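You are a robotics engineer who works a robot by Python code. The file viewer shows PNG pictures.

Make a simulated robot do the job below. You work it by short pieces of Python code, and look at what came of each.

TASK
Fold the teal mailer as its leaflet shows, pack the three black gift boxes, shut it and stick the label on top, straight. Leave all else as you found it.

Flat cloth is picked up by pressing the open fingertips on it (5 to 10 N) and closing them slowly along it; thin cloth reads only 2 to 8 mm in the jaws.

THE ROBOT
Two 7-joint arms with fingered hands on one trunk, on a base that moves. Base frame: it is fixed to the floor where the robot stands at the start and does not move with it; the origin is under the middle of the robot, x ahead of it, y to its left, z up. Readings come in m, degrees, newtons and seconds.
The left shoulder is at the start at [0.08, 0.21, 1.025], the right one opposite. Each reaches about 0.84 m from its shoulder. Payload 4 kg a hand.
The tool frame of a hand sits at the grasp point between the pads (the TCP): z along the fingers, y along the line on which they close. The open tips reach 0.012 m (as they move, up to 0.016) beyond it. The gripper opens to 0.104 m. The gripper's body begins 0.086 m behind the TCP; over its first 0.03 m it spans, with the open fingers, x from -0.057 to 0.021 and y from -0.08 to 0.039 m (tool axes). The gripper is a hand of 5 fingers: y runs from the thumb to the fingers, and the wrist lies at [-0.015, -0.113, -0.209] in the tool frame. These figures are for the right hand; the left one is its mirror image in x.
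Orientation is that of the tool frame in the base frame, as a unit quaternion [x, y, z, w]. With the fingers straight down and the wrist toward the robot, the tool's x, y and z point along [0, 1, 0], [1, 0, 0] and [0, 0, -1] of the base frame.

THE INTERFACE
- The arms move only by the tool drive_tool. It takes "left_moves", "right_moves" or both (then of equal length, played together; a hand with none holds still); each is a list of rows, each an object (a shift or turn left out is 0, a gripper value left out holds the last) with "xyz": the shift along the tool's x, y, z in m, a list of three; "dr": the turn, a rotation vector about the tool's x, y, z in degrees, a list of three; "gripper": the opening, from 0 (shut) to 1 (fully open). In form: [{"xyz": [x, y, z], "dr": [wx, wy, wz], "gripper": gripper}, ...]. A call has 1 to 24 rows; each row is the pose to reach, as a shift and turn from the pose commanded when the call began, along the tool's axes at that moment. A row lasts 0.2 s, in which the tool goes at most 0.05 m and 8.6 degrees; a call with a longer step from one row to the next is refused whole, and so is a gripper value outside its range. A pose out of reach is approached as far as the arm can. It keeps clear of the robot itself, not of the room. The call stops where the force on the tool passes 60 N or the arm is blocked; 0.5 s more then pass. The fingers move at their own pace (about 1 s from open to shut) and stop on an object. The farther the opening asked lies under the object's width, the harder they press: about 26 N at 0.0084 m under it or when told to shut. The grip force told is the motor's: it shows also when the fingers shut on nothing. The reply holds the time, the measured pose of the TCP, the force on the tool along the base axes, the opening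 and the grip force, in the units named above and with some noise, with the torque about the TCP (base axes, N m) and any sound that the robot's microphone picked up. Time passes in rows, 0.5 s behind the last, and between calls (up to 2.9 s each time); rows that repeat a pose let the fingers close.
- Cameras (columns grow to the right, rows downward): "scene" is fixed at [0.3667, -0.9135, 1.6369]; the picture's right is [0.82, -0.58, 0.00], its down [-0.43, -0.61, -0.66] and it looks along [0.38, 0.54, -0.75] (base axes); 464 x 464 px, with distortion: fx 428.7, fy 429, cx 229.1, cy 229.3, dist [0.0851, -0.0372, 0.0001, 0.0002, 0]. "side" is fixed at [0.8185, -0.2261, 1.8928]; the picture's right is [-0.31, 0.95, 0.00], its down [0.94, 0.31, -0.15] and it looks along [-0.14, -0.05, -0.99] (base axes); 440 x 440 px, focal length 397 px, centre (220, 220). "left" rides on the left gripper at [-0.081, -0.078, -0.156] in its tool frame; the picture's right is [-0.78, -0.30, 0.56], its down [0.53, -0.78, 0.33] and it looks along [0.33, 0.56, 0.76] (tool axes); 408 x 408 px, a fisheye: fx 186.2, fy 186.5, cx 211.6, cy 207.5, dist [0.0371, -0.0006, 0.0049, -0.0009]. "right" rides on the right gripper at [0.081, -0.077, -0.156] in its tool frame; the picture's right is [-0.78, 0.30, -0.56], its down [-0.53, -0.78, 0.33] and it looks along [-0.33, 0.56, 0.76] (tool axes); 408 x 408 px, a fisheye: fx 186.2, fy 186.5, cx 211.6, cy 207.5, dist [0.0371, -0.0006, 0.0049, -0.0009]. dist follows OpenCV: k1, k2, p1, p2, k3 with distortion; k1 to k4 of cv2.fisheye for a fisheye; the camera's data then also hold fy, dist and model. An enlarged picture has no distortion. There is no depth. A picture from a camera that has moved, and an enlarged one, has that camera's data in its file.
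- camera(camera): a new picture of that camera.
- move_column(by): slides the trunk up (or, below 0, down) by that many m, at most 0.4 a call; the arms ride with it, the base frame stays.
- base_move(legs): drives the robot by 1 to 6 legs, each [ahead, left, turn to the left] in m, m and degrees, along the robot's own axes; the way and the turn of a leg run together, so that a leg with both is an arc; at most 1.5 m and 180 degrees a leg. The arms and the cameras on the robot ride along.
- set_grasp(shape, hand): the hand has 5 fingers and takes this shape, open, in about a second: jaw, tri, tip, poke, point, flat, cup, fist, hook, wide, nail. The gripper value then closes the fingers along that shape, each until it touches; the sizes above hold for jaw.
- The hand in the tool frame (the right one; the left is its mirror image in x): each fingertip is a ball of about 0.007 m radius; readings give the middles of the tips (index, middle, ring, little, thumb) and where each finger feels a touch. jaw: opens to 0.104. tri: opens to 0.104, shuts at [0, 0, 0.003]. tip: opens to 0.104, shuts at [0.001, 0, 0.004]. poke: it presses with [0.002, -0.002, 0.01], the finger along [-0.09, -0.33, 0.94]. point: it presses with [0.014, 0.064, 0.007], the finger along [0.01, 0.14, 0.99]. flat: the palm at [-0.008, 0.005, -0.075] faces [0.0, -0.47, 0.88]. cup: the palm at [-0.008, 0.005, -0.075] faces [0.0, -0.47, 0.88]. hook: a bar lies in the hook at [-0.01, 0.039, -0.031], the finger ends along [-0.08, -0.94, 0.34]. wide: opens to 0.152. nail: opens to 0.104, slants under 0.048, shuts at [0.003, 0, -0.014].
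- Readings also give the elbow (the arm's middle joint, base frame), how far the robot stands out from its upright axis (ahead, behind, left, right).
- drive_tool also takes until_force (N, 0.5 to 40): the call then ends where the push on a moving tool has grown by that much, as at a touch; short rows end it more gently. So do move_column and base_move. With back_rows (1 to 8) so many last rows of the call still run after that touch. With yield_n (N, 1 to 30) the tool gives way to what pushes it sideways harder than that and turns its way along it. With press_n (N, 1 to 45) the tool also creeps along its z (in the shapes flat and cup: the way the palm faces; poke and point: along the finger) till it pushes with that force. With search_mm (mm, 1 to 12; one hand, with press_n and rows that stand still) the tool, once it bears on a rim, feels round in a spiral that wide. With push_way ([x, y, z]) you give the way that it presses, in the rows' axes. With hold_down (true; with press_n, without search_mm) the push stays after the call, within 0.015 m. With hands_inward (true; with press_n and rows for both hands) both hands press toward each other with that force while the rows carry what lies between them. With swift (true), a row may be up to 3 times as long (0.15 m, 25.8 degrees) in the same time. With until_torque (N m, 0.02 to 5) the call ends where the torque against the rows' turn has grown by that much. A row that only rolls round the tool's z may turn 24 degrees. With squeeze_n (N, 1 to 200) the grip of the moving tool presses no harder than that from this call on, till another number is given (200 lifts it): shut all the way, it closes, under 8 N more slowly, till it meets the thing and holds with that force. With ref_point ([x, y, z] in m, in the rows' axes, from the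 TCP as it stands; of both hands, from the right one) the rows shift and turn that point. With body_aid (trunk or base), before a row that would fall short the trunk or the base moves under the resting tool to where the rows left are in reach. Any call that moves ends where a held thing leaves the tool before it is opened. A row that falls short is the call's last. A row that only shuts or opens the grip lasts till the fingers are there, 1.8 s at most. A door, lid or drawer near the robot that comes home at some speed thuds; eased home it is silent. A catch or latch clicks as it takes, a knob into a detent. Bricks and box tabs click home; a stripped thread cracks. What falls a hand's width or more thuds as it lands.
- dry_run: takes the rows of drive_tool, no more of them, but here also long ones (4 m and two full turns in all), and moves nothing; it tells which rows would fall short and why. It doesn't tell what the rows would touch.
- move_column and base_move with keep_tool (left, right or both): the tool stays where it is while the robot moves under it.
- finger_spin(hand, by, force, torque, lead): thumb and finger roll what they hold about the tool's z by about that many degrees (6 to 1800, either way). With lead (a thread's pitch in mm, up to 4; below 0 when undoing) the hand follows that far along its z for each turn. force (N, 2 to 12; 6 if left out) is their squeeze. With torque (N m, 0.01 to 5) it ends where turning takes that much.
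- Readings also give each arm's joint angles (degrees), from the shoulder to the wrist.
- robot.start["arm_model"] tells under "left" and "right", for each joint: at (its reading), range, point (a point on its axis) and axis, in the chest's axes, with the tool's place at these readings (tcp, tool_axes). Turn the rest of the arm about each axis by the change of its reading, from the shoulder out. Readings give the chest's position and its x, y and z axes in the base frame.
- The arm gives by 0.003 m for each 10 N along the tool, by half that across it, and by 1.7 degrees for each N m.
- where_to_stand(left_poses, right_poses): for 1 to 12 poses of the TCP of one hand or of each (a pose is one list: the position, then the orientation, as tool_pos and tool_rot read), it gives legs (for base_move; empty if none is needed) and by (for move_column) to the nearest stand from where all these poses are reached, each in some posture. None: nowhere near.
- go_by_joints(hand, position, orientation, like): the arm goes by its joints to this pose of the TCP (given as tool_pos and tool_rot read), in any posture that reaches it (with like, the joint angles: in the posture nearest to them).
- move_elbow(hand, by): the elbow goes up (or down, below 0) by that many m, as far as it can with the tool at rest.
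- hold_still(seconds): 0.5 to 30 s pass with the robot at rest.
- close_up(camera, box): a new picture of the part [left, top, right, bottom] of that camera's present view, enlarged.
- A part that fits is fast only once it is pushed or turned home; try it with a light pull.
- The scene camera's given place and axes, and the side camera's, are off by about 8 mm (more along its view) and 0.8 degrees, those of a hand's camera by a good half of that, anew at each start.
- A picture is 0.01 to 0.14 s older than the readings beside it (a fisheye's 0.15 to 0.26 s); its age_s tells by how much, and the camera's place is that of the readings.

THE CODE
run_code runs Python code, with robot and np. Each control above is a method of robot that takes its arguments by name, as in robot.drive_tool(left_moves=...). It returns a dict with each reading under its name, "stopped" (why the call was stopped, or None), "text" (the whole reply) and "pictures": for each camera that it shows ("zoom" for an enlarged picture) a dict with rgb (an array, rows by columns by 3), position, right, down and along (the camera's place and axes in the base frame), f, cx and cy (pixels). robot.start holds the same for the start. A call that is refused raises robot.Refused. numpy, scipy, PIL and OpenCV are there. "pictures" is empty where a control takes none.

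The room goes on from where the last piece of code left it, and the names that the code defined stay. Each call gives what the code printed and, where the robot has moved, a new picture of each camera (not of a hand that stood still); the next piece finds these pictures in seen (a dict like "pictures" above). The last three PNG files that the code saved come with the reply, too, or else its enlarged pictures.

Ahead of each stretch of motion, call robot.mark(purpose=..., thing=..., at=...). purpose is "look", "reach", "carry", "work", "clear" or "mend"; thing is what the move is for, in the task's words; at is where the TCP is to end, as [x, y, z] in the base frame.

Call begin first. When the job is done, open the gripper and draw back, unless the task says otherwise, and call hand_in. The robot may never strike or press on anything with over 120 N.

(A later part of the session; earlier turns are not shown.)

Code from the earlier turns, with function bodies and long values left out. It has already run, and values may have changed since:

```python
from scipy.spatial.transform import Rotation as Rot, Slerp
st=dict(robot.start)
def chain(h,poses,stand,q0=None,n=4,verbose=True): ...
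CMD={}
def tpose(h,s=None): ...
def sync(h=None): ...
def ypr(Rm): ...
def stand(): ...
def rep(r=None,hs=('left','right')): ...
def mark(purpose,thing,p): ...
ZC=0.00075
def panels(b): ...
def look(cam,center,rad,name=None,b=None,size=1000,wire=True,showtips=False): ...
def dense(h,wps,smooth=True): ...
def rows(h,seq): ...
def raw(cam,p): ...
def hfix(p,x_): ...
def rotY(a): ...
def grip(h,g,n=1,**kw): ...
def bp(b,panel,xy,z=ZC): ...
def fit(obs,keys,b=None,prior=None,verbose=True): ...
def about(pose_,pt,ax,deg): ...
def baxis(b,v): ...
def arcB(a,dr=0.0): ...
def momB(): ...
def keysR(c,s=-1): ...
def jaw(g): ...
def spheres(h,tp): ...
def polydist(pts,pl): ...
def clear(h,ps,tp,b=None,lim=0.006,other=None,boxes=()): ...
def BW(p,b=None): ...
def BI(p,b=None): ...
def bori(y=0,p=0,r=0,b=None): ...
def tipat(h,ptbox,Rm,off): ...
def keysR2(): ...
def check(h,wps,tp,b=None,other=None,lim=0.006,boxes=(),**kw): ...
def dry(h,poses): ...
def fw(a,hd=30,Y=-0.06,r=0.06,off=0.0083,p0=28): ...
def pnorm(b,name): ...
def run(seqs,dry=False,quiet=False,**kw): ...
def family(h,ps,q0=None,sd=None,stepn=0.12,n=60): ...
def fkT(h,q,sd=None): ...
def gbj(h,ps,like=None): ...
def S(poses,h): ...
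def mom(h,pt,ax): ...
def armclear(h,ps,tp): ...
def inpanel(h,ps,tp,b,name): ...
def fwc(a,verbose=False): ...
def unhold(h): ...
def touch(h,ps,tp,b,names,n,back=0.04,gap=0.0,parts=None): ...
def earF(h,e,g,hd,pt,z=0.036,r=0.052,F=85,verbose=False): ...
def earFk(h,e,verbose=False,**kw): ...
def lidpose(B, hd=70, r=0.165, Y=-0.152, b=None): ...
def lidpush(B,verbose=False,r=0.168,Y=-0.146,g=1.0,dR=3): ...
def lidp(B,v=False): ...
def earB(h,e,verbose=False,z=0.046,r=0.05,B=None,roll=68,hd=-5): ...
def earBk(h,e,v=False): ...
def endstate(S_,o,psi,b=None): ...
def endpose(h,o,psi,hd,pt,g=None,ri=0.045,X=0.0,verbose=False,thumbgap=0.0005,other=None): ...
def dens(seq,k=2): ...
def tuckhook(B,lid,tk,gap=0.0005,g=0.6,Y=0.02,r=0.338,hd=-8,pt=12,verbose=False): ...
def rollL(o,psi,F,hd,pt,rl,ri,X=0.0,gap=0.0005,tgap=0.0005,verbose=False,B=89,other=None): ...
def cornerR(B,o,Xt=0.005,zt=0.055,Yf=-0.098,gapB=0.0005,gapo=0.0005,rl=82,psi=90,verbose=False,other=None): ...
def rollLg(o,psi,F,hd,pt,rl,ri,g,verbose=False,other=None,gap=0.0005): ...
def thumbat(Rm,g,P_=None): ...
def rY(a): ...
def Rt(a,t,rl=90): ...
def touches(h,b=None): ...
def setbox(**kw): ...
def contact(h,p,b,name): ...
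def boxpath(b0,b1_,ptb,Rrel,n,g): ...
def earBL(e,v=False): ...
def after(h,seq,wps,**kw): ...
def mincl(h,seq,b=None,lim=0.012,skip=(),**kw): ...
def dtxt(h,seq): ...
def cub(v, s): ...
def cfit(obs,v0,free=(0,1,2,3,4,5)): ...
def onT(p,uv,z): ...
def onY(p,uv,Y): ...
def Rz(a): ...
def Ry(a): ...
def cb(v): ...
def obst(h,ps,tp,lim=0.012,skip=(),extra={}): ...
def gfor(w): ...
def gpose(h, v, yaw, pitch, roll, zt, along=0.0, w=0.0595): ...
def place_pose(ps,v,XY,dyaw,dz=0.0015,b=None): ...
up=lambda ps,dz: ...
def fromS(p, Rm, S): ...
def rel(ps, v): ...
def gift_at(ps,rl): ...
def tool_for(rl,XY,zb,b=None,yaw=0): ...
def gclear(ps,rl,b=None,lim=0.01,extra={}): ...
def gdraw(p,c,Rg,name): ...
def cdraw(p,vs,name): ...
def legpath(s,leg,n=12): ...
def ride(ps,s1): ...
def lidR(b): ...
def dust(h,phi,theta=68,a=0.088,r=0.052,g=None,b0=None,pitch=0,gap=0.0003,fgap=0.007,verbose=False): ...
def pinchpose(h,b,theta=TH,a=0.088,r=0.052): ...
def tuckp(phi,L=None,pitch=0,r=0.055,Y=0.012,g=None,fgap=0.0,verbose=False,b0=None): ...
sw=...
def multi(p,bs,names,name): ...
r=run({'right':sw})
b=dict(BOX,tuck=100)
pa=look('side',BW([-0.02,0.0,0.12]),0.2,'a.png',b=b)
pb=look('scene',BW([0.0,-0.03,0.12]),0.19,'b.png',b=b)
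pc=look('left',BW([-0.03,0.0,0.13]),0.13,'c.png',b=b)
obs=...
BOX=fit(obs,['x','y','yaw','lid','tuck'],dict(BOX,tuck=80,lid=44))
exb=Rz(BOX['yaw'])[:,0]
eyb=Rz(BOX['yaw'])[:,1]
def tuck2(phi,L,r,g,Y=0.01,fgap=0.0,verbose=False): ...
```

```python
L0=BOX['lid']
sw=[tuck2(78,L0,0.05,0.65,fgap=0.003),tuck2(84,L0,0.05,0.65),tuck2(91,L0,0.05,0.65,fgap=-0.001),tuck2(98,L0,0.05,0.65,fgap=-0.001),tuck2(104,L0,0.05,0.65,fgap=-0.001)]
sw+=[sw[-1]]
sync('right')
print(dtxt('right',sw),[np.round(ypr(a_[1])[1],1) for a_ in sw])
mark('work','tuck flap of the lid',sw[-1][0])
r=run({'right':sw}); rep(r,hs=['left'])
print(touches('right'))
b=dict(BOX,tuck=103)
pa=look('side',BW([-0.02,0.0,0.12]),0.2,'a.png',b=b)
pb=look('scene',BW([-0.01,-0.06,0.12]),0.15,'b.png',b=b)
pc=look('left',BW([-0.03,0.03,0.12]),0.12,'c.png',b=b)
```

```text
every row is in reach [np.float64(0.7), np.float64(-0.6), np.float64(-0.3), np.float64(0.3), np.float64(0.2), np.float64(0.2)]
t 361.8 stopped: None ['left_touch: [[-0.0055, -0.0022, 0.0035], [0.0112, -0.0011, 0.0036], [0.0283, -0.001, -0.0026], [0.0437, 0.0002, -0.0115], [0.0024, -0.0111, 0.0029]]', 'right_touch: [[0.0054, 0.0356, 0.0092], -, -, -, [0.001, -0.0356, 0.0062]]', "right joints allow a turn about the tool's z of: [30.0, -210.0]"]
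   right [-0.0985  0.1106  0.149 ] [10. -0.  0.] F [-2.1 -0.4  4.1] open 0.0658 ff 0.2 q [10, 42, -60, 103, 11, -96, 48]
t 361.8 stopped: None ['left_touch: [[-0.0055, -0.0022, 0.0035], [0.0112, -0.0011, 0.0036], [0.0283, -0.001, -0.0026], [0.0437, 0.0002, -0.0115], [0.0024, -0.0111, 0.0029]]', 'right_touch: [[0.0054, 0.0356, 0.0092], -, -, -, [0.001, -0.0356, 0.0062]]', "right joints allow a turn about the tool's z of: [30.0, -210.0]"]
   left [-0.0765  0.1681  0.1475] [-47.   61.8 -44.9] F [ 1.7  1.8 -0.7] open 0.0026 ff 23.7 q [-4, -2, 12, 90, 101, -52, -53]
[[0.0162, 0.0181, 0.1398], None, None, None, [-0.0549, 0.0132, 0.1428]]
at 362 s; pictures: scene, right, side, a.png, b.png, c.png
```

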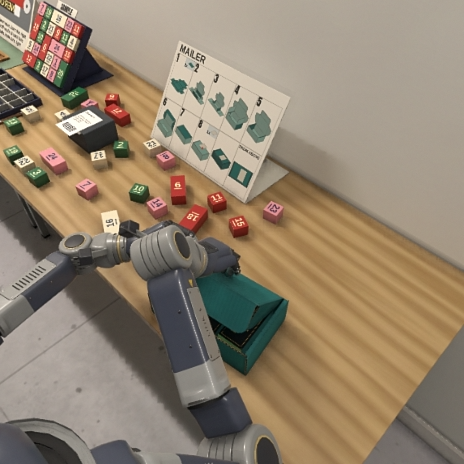

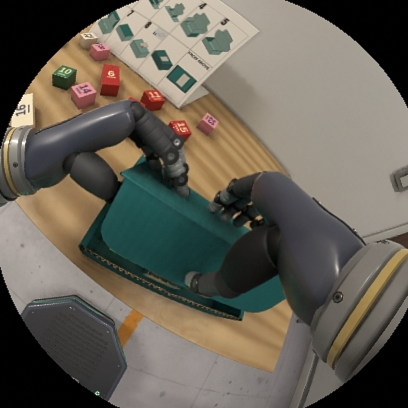

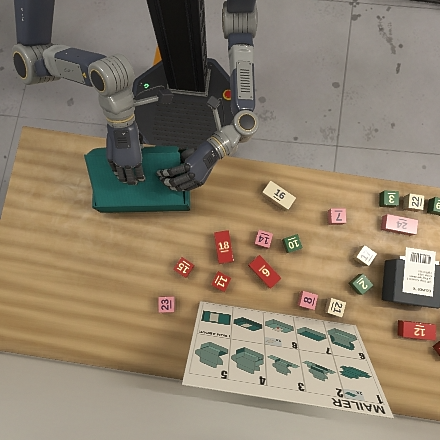

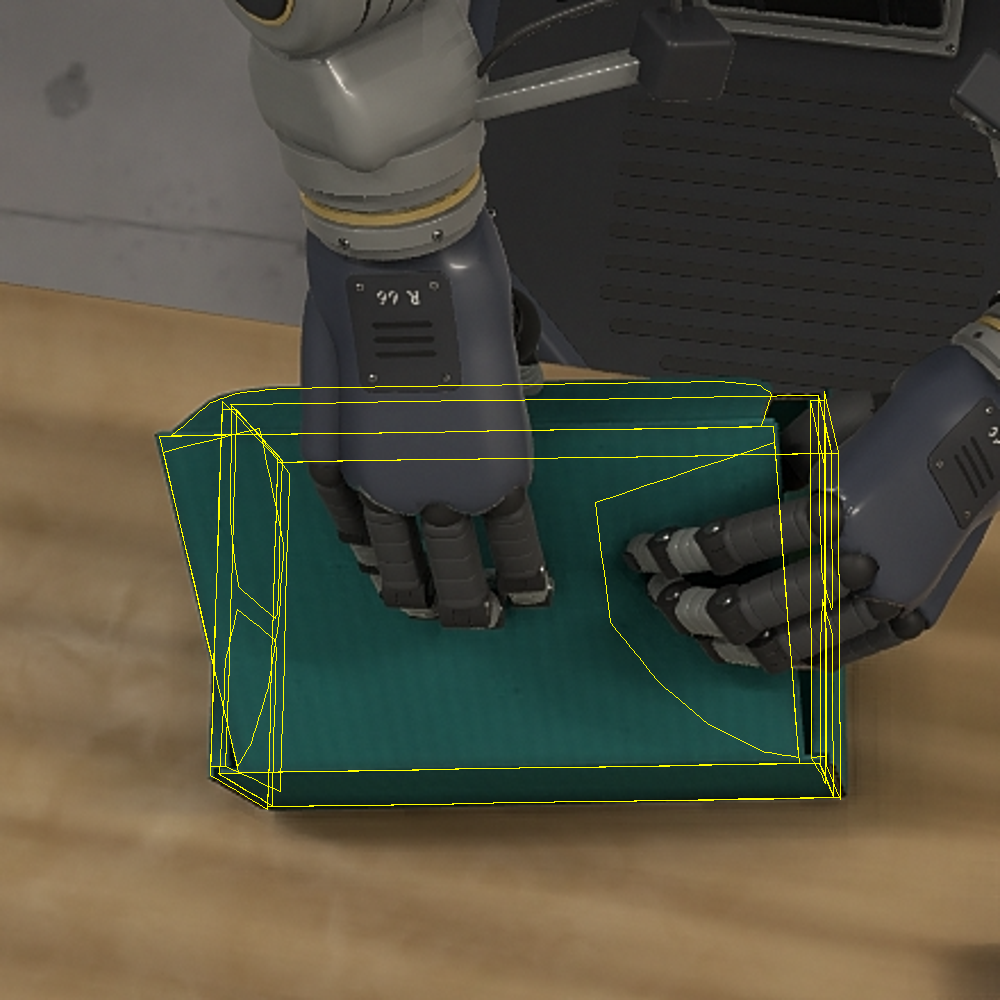

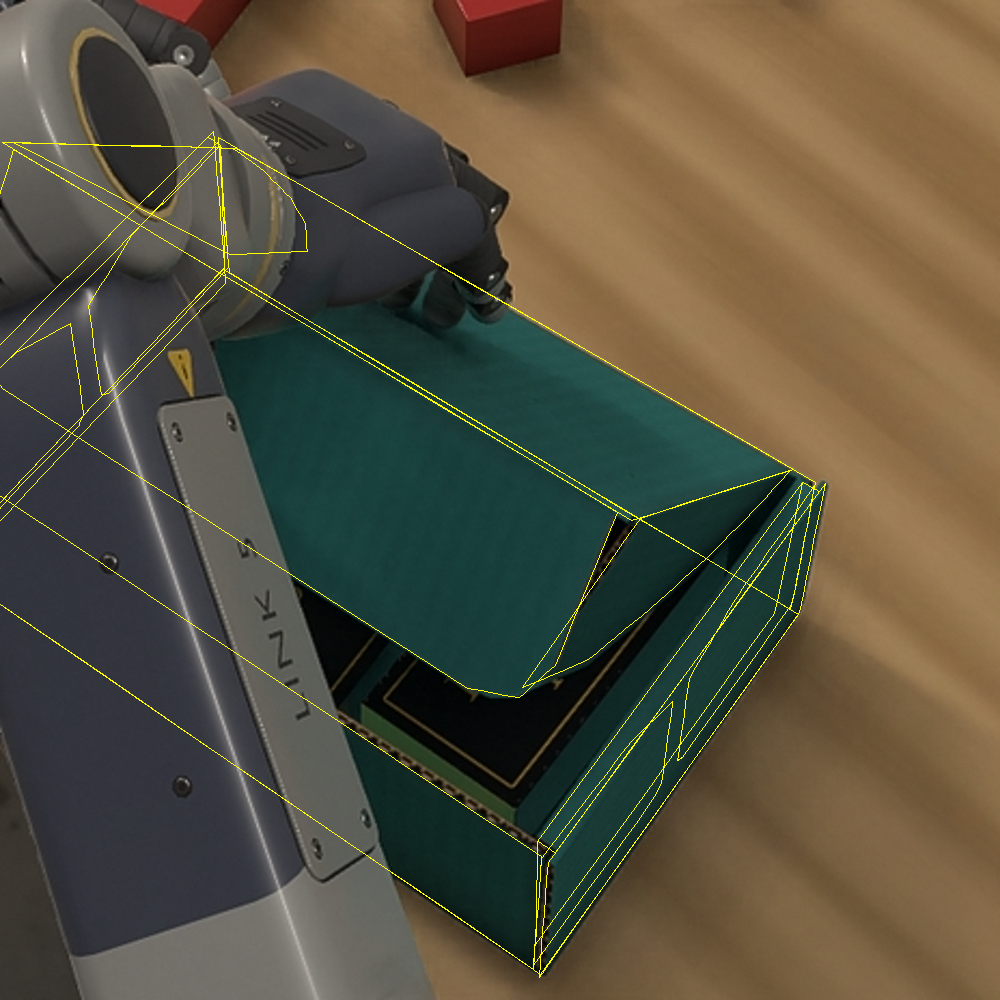

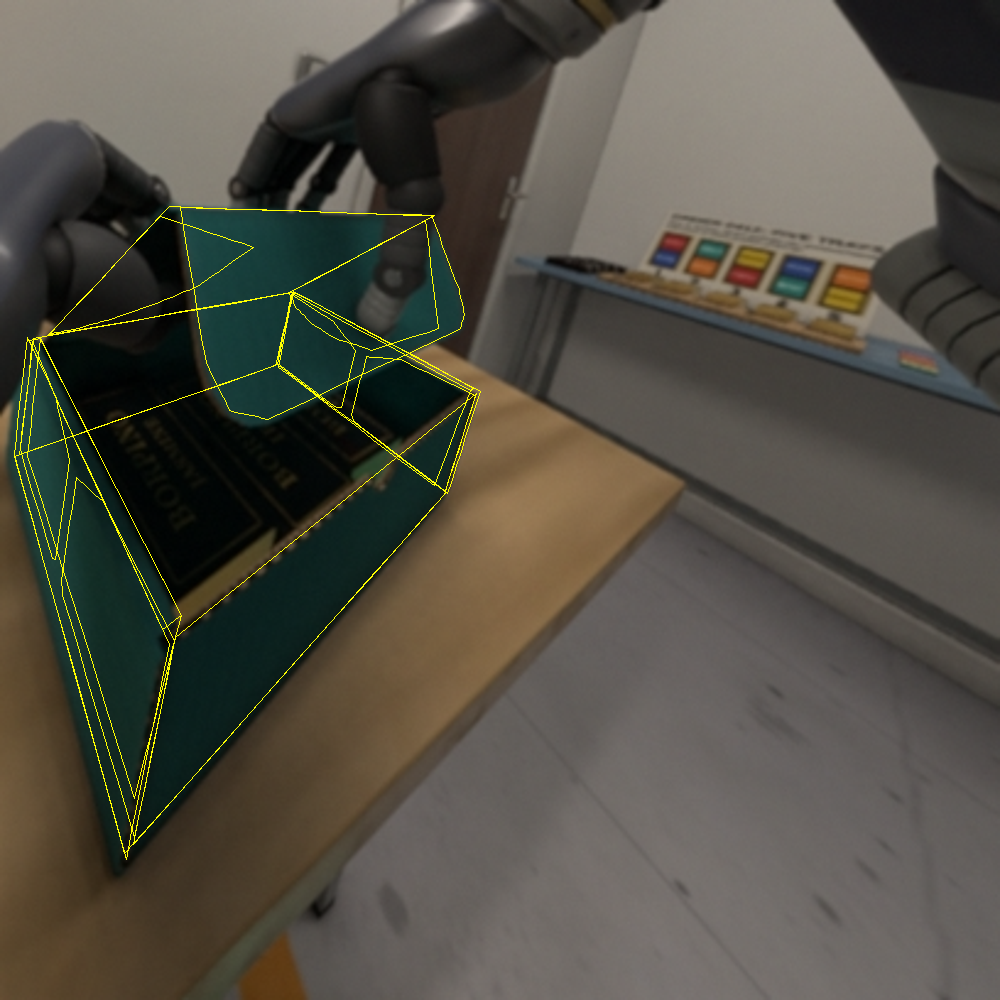

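```python
BOX['tuck']=103; BOX['lid']=45
for uv in [(514,811),(650,622)]: print('ROSE outer',np.round(BI(onT(pb,uv,0.0349)),4))
for uv in [(541,838),(800,485)]: print('wall inner',np.round(BI(onT(pb,uv,0.080)),4))
def blockpose(yawoff=0,roll=-8,g=0.7,Y=0.05,z=0.045,gap=0.001,verbose=False):
    Rm=bori(-90+yawoff,0,roll); ps,info=touch('left',(BW([0.10,Y,z]),Rm),jaw(g),BOX,['B'],-exb,back=0.03,gap=gap)
    if verbose: print(yawoff,info,np.round(BI(ps[0]),4),clear('left',ps,jaw(g),BOX,0.006,other=('right',tpose('right'),jaw(0.65))))
    return ps
for yo in (-6,-3,0,3,6): blockpose(yo,verbose=True)
```

```text
ROSE outer [-0.0516 -0.0943  0.0349]
ROSE outer [ 0.0273 -0.0928  0.0349]
wall inner [-0.073  -0.1169  0.08  ]
wall inner [ 0.072  -0.1165  0.08  ]
-6 ('idx2', 'B', 2) [0.0975 0.05   0.045 ] {'idx1:B': 3, 'idx2:B': 1, 'idxT:B': 2, 'idx1:lid': 3, 'idx2:lid': 2}
-3 ('idx2', 'B', 5) [0.0951 0.05   0.045 ] {'idx1:B': 3, 'idx2:B': 1, 'idxT:B': 2, 'idx1:lid': 3, 'idx2:lid': 3}
0 ('idx2', 'B', 7) [0.0928 0.05   0.045 ] {'idx1:B': 4, 'idx2:B': 1, 'idxT:B': 2, 'thb2:B': 5, 'idx1:lid': 4, 'idx2:lid': 3, 'thb2:lid': 6}
3 ('thb2', 'B', 9) [0.0908 0.05   0.045 ] {'idx1:B': 4, 'idx2:B': 1, 'idxT:B': 2, 'thb2:B': 1, 'thbT:B': 3, 'idx1:lid': 4, 'idx2:lid': 3, 'thb2:lid': 2, 'thb2:dL': 5}
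6 ('thb2', 'B', 7) [0.0933 0.05   0.045 ] {'thb2:B': 1, 'thbT:B': 4, 'thb2:lid': 2, 'thb2:dL': 6}
at 362 s; pictures: none, as the robot has not moved
```

```python
pl_,Rl_=tpose('left'); nl=pnorm(BOX,'lid'); bk=blockpose(3)
sl_=Slerp([0,1],Rot.from_matrix([Rl_,bk[1]]))
c0=pl_+nl*0.004
sL=[(c0,Rl_,0.15),(c0+nl*0.001,Rl_,0.3)]
sL+=after('left',sL,[(c0+eyb*0.03+nl*0.002,Rl_,0.42),(c0+eyb*0.072+[0,0,0.004],Rl_,0.45),(BW([0.085,0.155,0.135]),sl_(0.45).as_matrix(),0.55),(BW([0.112,0.10,0.09]),sl_(0.88).as_matrix(),0.68),(bk[0]+exb*0.012+[0,0,0.01],bk[1],0.7),(bk[0]+exb*0.005,bk[1],0.7)],step=0.025,astep=7.5)
print(len(sL),dtxt('left',sL))
for i,a_ in enumerate(sL):
    b=dict(BOX,dL=178 if i<2 else 103)
    c={**clear('left',a_[:2],jaw(a_[2]),b,0.007,other=('right',tpose('right'),jaw(0.65))),**obst('left',a_[:2],jaw(a_[2]),0.03,skip=['table'])}
    if c: print(i,np.round(BI(a_[0]),3),c)
chain('left',[a_[:2] for a_ in sL[::3]]+[bk],stand());
```

```text
19 every row is in reach
0 [0.009 0.065 0.145] {'idxT:lid': 6, 'midT:lid': 4, 'rngT:lid': 4, 'lit2:lid': 7, 'litT:lid': 5, 'thb1:tuck': 5, 'midT:dL': 6, 'rngT:dL': 5, 'litT:dL': 6, 'thbT:dL': 7, 'OTHER idxT/idx2': 24}
1 [0.008 0.065 0.144] {'thb1:tuck': 4, 'OTHER idxT/idx2': 23}
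2 [0.008 0.089 0.143] {'thb2:dL': -7}
3 [0.008 0.115 0.145] {'thbT:dL': 1}
18 [0.096 0.05  0.045] {'idx2:B': 6, 'idxT:B': 7, 'thb2:B': 6, 'thb2:lid': 6}
left [-0.079  0.168  0.145] q [ -5.  -2.  11.  89. 101. -51. -54.] err 0.0000 elbow [-0.53  0.3   0.13] margin 58
left [-0.089  0.216  0.145] q [  0.  -2.  17.  89.  99. -61. -51.] err 0.0000 elbow [-0.53  0.3   0.13] margin 54
left [-0.075  0.255  0.147] q [  8.  12.  20.  83.  84. -80. -49.] err 0.0000 elbow [-0.46  0.3   0.13] margin 35
left [-0.026  0.268  0.137] q [ 18.  31.   6.  66.  72. -90. -55.] err 0.0000 elbow [-0.37  0.35  0.16] margin 25
left [0.002 0.255 0.119] q [ 20.  45. -11.  52.  68. -90. -62.] err 0.0000 elbow [-0.32  0.38  0.2 ] margin 25
left [0.016 0.217 0.089] q [ 14.  55. -26.  41.  66. -86. -67.] err 0.0000 elbow [-0.28  0.38  0.24] margin 29
left [0.009 0.167 0.045] q [  7.  56. -34.  36.  65. -80. -68.] err 0.0000 elbow [-0.27  0.35  0.25] margin 34
left [0.004 0.166 0.045] q [  8.  55. -38.  39.  67. -80. -67.] err 0.0000 elbow [-0.27  0.36  0.24] margin 35
at 362 s; pictures: scene, side
```

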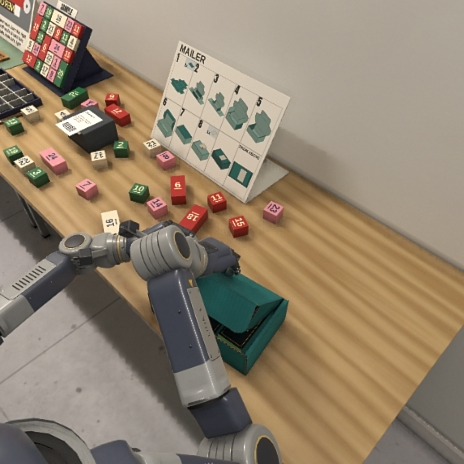

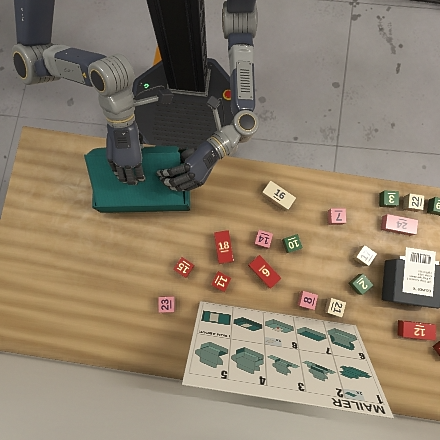

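```python
along=panels(BOX)['lid'][0][:3,0]
sL=[(p_-along*(0.003 if i<4 else 0),R_,g) for i,(p_,R_,g) in enumerate(sL)]
CMD['left']=(pl_,Rl_)
mark('reach','back wall of the mailer (to steady it)',bk[0])
r=run({'left':sL[:-1]+[sL[-2]]}); rep(r,hs=['right'])
BOX['dL']=103
pa=look('side',BW([0.0,0.02,0.10]),0.2,'a.png')
pb=look('scene',BW([-0.01,-0.06,0.12]),0.15,'b.png')
pc=look('left',BW([0.0,0.10,0.10]),0.11,'c.png')
```

```text
t 366.8 stopped: None ['right_touch: [[0.0059, 0.035, 0.0083], [-0.013, 0.0383, 0.0098], [-0.0281, 0.0339, 0.0046], -, [0.001, -0.0383, 0.0066]]', "left joints allow a turn about the tool's z of: [20.0, -100.0]"]
   left [0.0148 0.1711 0.0635] [-76.2   1.9  -9. ] F [ 0.2 -0.2  1.2] open 0.0699 ff 0.1 q [0, 53, -6, 40, 45, -89, -70]
t 366.8 stopped: None ['right_touch: [[0.0059, 0.035, 0.0083], [-0.013, 0.0383, 0.0098], [-0.0281, 0.0339, 0.0046], -, [0.001, -0.0383, 0.0066]]', "left joints allow a turn about the tool's z of: [20.0, -100.0]"]
   right [-0.0962  0.1097  0.1489] [9.9 0.5 0.1] F [-1.2 -0.7  3.1] open 0.0668 ff 2.0 q [11, 42, -61, 103, 10, -96, 48]
at 367 s; pictures: scene, left, side, a.png, b.png, c.png
```

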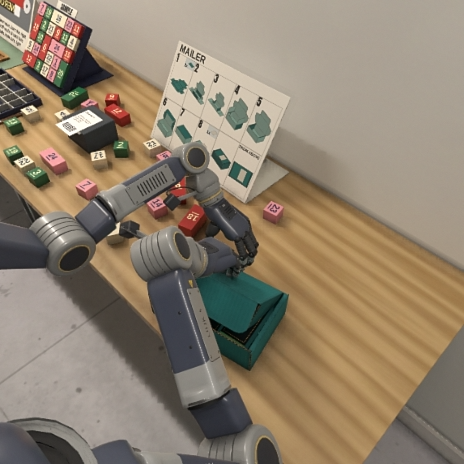

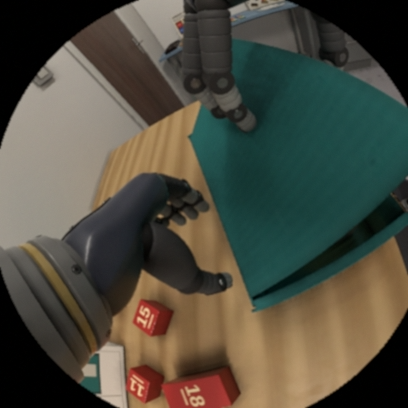

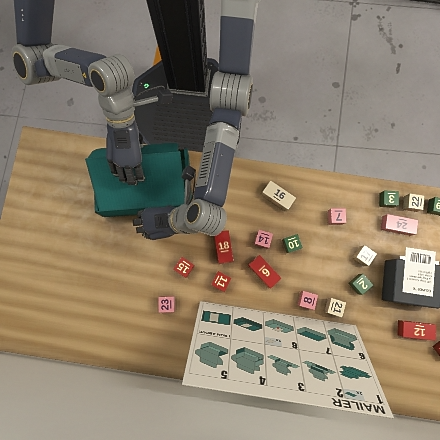

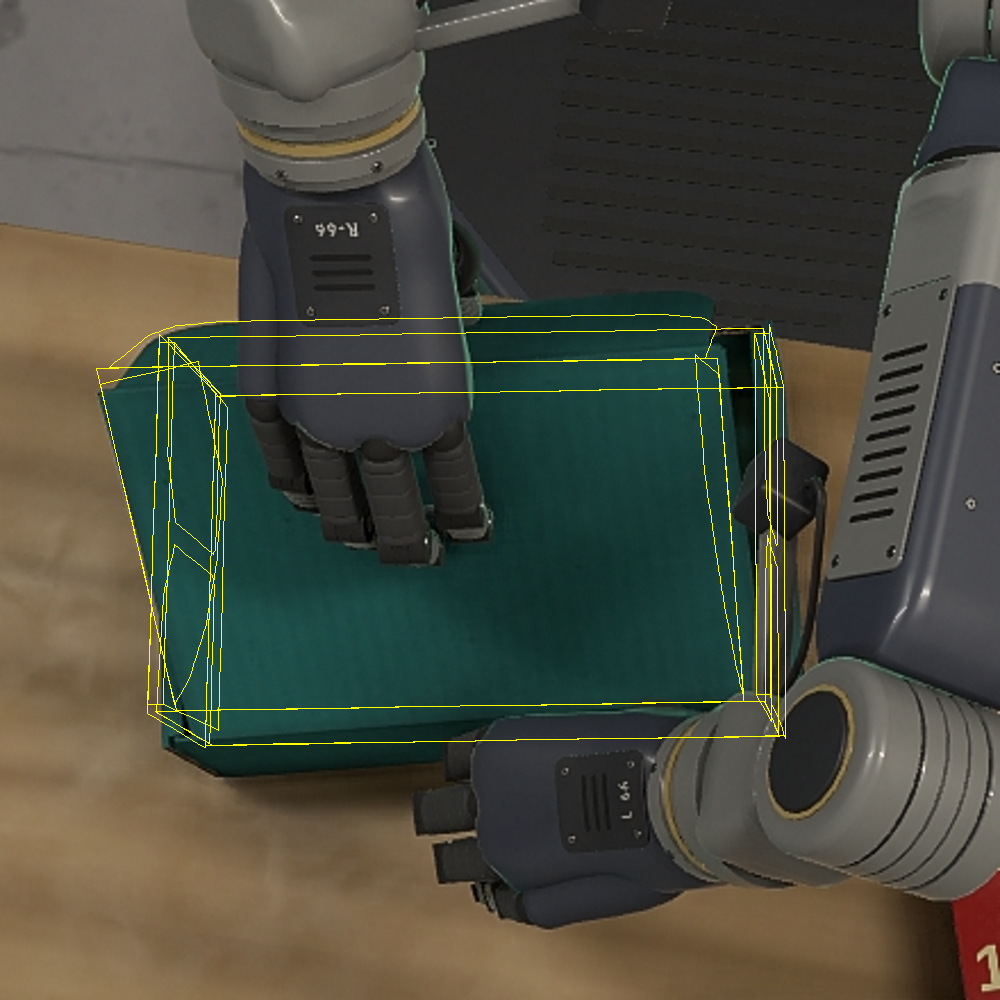

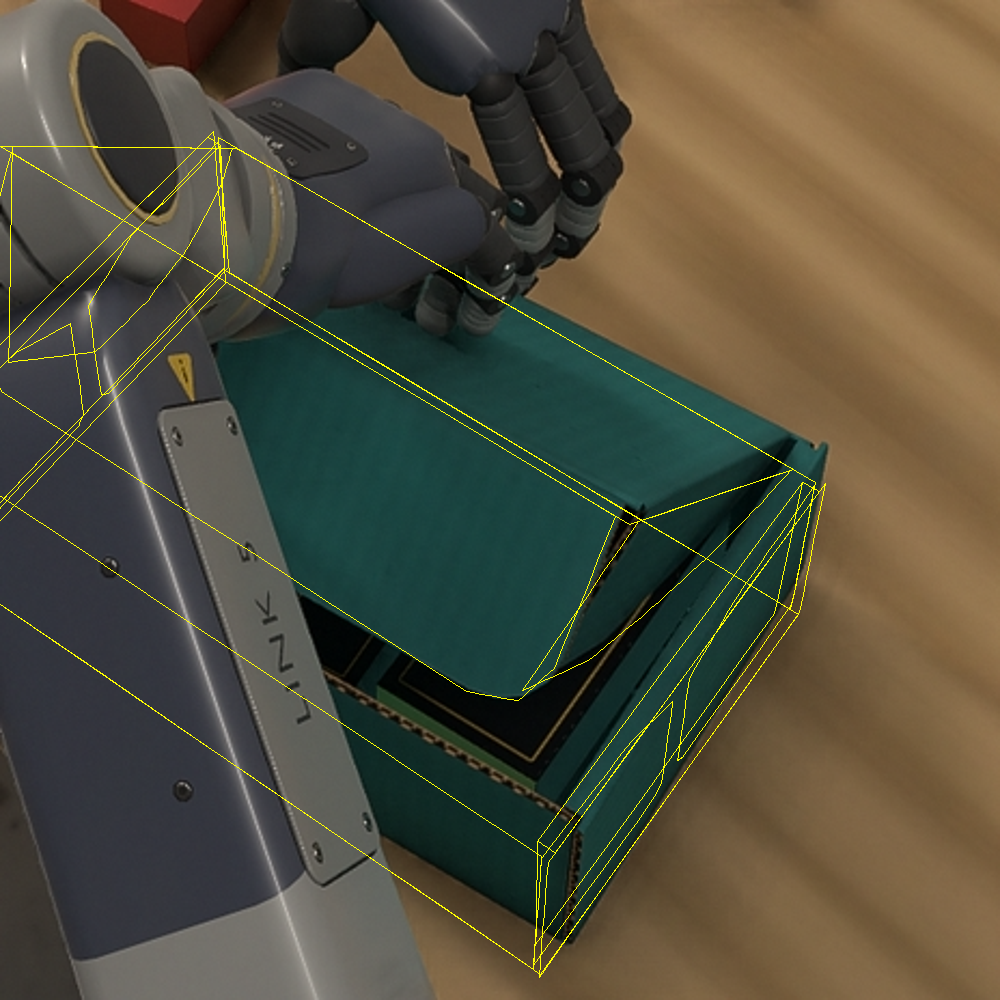

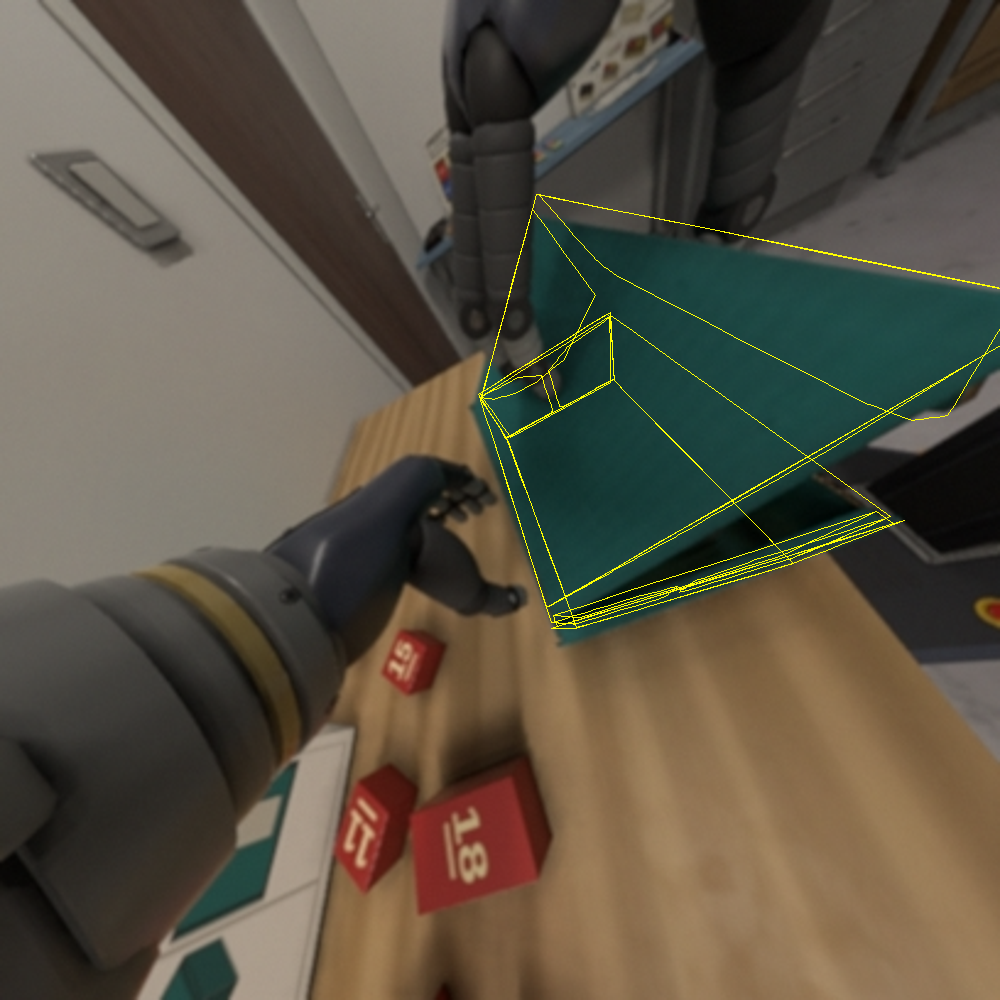

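```python
obs=[(pa,(98,395),'lid',(0.3035,-0.1115)),(pa,(723,345),'lid',(0.3035,0.1115)),(pa,(162,749),'oR',(0.0775,-0.201)),(pa,(221,777),'base',(0.0765,-0.1225)),(pa,(665,292),'tuck',(0.3755,0.086)),
 (pb,(826,443),'oR',(0.0775,-0.201)),(pb,(580,832),'oR',(-0.0775,-0.201)),(pb,(571,944),'base',(-0.0765,-0.1225)),(pb,(644,505),'lid',(0.3035,-0.1115)),(pb,(517,701),'tuck',(0.369,-0.101)),(pb,(462,690),'tuck',(0.3755,-0.086)),(pc,(558,645),'oL',(0.0775,0.201))]
BOX=fit(obs,['x','y','yaw','lid','tuck'],BOX)
exb=Rz(BOX['yaw'])[:,0]; eyb=Rz(BOX['yaw'])[:,1]
print('right tips on tuck',np.round(inpanel('right',tpose('right'),np.array(st['right_fingertips']),BOX,'tuck')[4]-[0.3035,0,0],4))
print('right tips on lid',np.round(inpanel('right',tpose('right'),np.array(st['right_fingertips']),BOX,'lid')[:3]-[0.1545,0,0],4))
sync('left'); bk=blockpose(3,gap=0.0,verbose=True)
r=run({'left':[((CMD['left'][0]+bk[0])/2+exb*0.003,bk[1],0.7),(bk[0]+exb*0.003,bk[1],0.7),bk+(0.7,),(bk[0]-exb*0.001,bk[1],0.7)]}); rep(r,hs=['right'])
print(touches('left'))
pa=look('side',BW([-0.01,0.0,0.10]),0.18,'a.png')
pb=look('scene',BW([-0.01,-0.06,0.12]),0.15,'b.png')
pc=look('right',BW([-0.05,0.05,0.10]),0.11,'c.png')
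```

```text
{'x': (-0.0716, 0.5), 'y': (0.1056, 0.4), 'yaw': (12.878, 0.2), 'lid': (47.2646, 0.4), 'tuck': (93.0987, 1.1)}
res mm [1.8 2.6 1.8 0.8 1.7 0.1 1.1 0.9 0.9 2.  2.2 1.4]
right tips on tuck [ 0.0474  0.0118 -0.002 ]
right tips on lid [[ 0.0892  0.0132 -0.0072]
 [ 0.0893 -0.0031 -0.0078]
 [ 0.0945 -0.0199 -0.0068]]
3 ('thb2', 'B', 10) [0.0898 0.05   0.045 ] {'idx1:B': 3, 'idx2:B': 0, 'idxT:B': 1, 'thb2:B': 0, 'thbT:B': 2, 'idx1:lid': 3, 'idx2:lid': 2, 'thb2:lid': 1}
t 368.3 stopped: None ['left_touch: [[-0.0122, 0.0434, 0.0046], -, -, -, -]', 'right_touch: [[0.0057, 0.0348, 0.0088], [-0.012, 0.0372, 0.0102], [-0.0289, 0.0329, 0.0052], -, [-0.0004, -0.0403, 0.006]]', "left joints allow a turn about the tool's z of: [30.0, -80.0]"]
   left [0.0027 0.1723 0.0466] [-74.1  -0.1  -7.6] F [ 1.2  0.7 -0.8] open 0.0699 ff 0.0 q [0, 48, -7, 46, 43, -88, -68]
t 368.3 stopped: None ['left_touch: [[-0.0122, 0.0434, 0.0046], -, -, -, -]', 'right_touch: [[0.0057, 0.0348, 0.0088], [-0.012, 0.0372, 0.0102], [-0.0289, 0.0329, 0.0052], -, [-0.0004, -0.0403, 0.006]]', "left joints allow a turn about the tool's z of: [30.0, -80.0]"]
   right [-0.0966  0.1097  0.1486] [9.8 0.3 0.2] F [-1.7  0.7  3.5] open 0.0673 ff 0.0 q [10, 42, -61, 103, 10, -96, 48]
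[[0.0769, 0.0045, 0.0436], None, None, None, None]
at 368 s; pictures: scene, left, side, a.png, b.png, c.png
```

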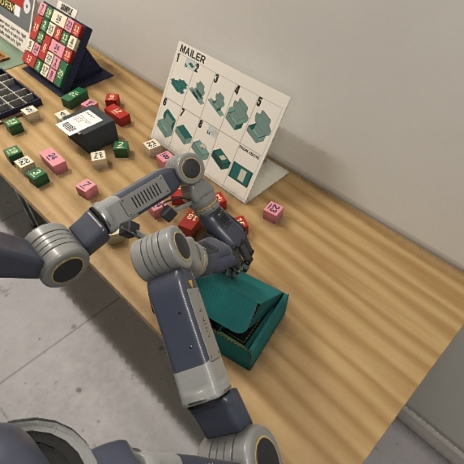

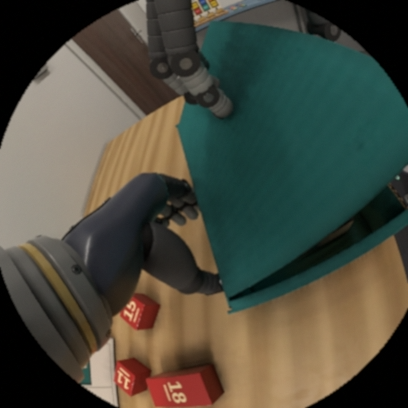

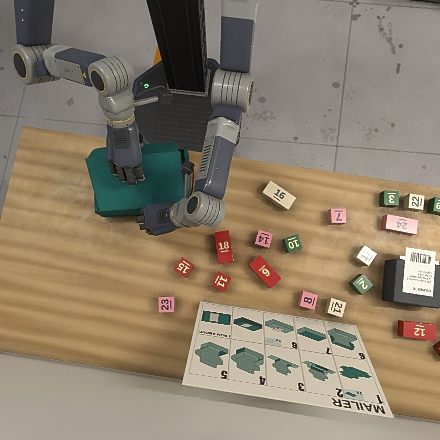

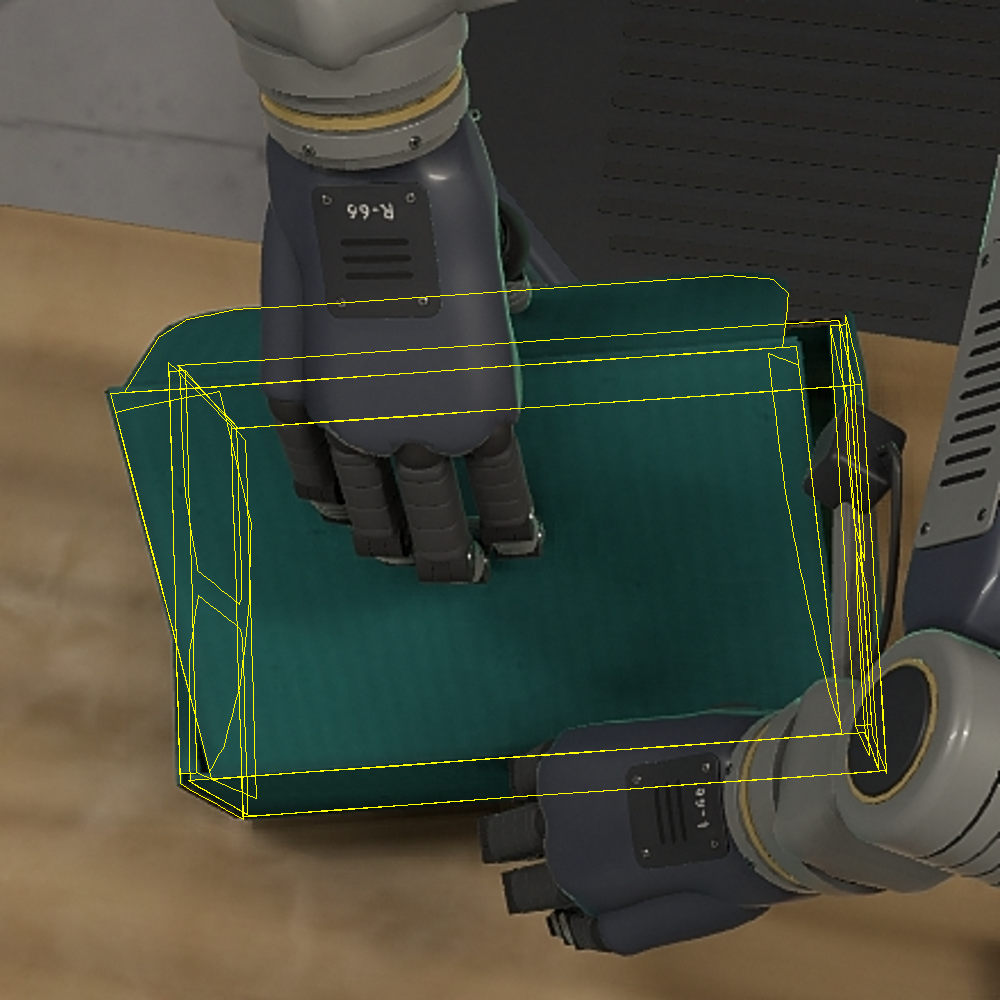

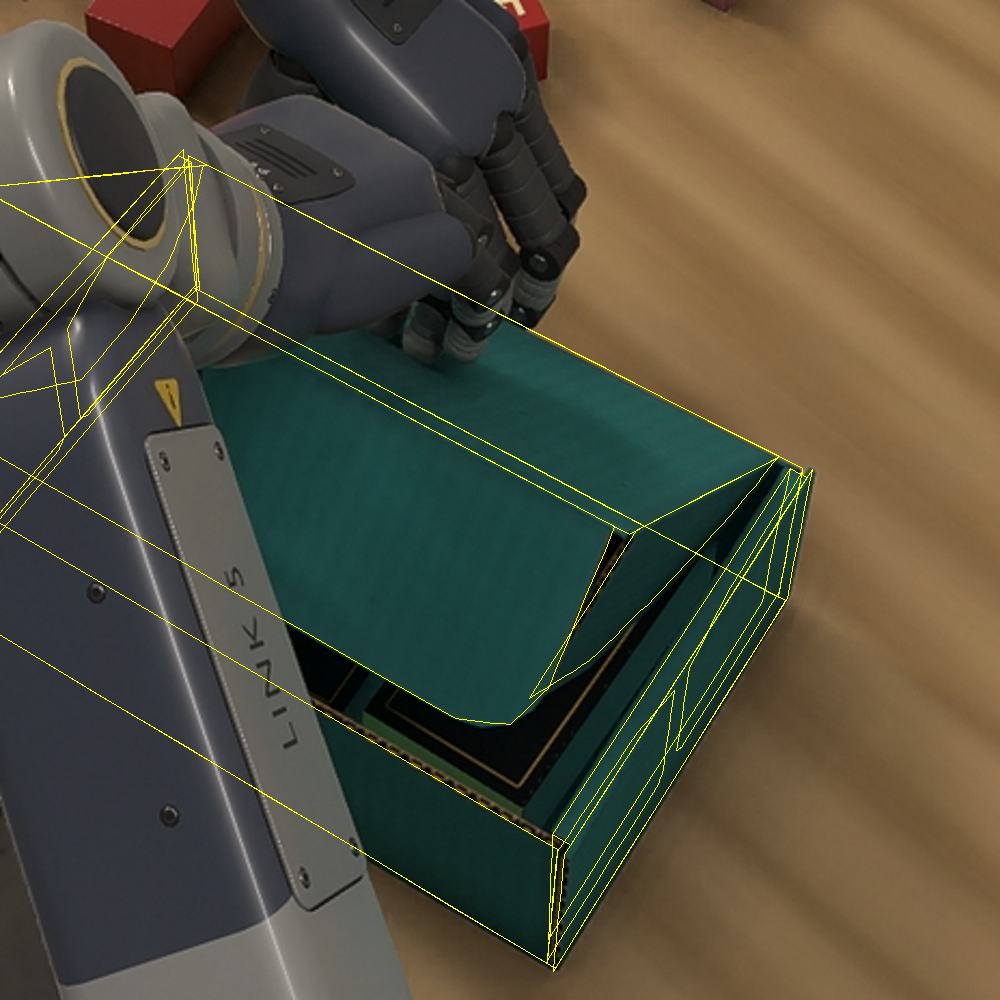

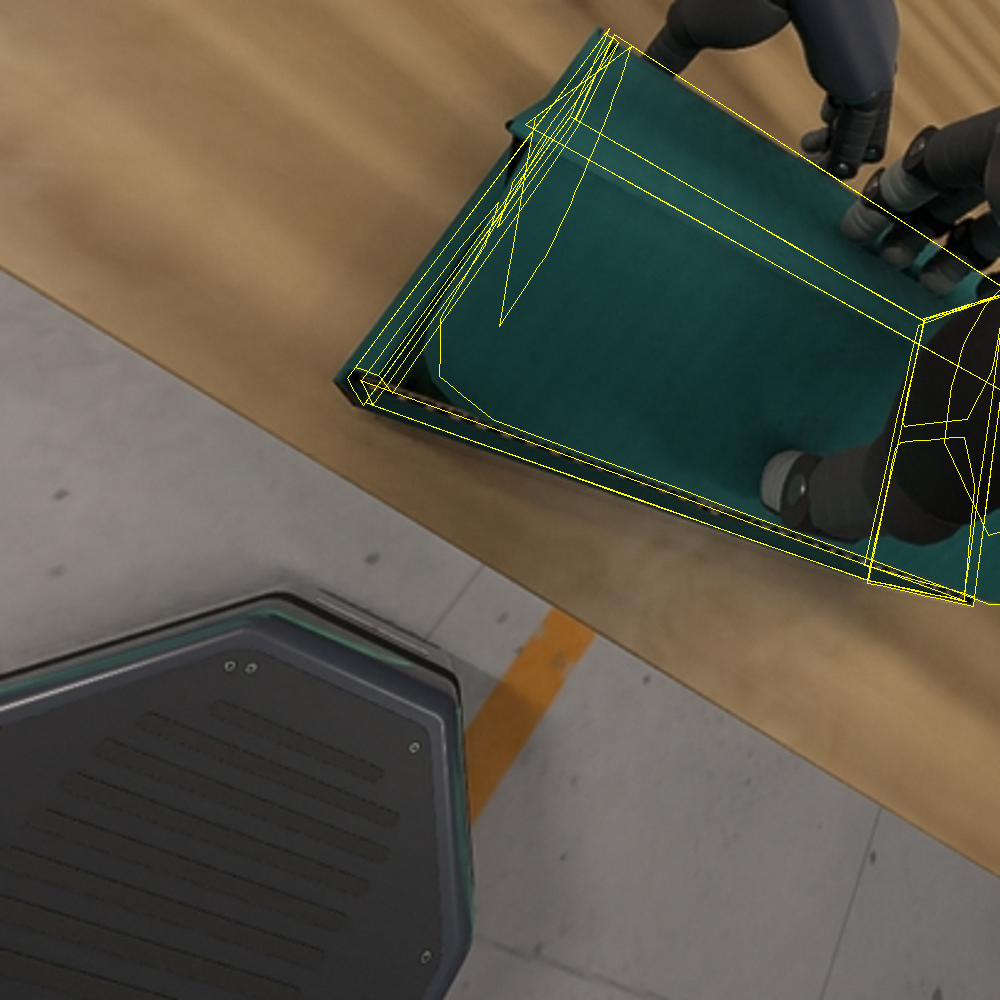

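```python
sync('right')
sw=[tuck2(ph,L,r_,0.65,fgap=-0.001,Y=0.011) for ph,L,r_ in ((103,48.5,.047),(107,51,.046),(110,54,.045),(111,57,.044),(111,58,.044))]
print(dtxt('right',sw),[np.round(ypr(a_[1])[1],1) for a_ in sw])
mark('work','lid of the mailer',sw[-1][0])
r=run({'right':sw+[sw[-1]]}); rep(r,hs=['left'])
print(touches('right'),touches('left'))
b=dict(BOX,tuck=105,lid=58)
pa=look('side',BW([-0.01,0.0,0.10]),0.18,'a.png',b=b)
pb=look('scene',BW([-0.03,-0.08,0.10]),0.11,'b.png',b=b)
pc=look('right',BW([-0.05,0.06,0.09]),0.09,'c.png',wire=False)
```

```text
every row is in reach [np.float64(1.4), np.float64(2.8), np.float64(4.6), np.float64(6.7), np.float64(7.6)]
t 369.5 stopped: None ['left_touch: [[-0.0119, 0.0431, 0.005], -, -, -, -]', 'right_touch: [[0.0062, 0.0359, 0.0095], [-0.0122, 0.038, 0.0115], -, -, [0.001, -0.0412, 0.0048]]', "right joints allow a turn about the tool's z of: [50.0, -220.0]"]
   right [-0.0989  0.1097  0.1253] [12.6  7.9 -0.1] F [-3.2 -0.7  4.3] open 0.0672 ff 0.7 q [18, 34, -70, 106, 0, -86, 47]
t 369.5 stopped: None ['left_touch: [[-0.0119, 0.0431, 0.005], -, -, -, -]', 'right_touch: [[0.0062, 0.0359, 0.0095], [-0.0122, 0.038, 0.0115], -, -, [0.001, -0.0412, 0.0048]]', "right joints allow a turn about the tool's z of: [50.0, -220.0]"]
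   left [0.0026 0.1721 0.0467] [-73.9  -0.1  -7.6] F [ 0.6  0.8 -1.3] open 0.0699 ff 0.1 q [0, 48, -7, 46, 43, -88, -68]
[[0.0112, 0.0161, 0.1208], [0.0134, -0.0024, 0.1192], None, None, [-0.0659, 0.0113, 0.1149]] [[0.0771, 0.0046, 0.0432], None, None, None, None]
at 370 s; pictures: scene, right, side, a.png, b.png, c.png
```

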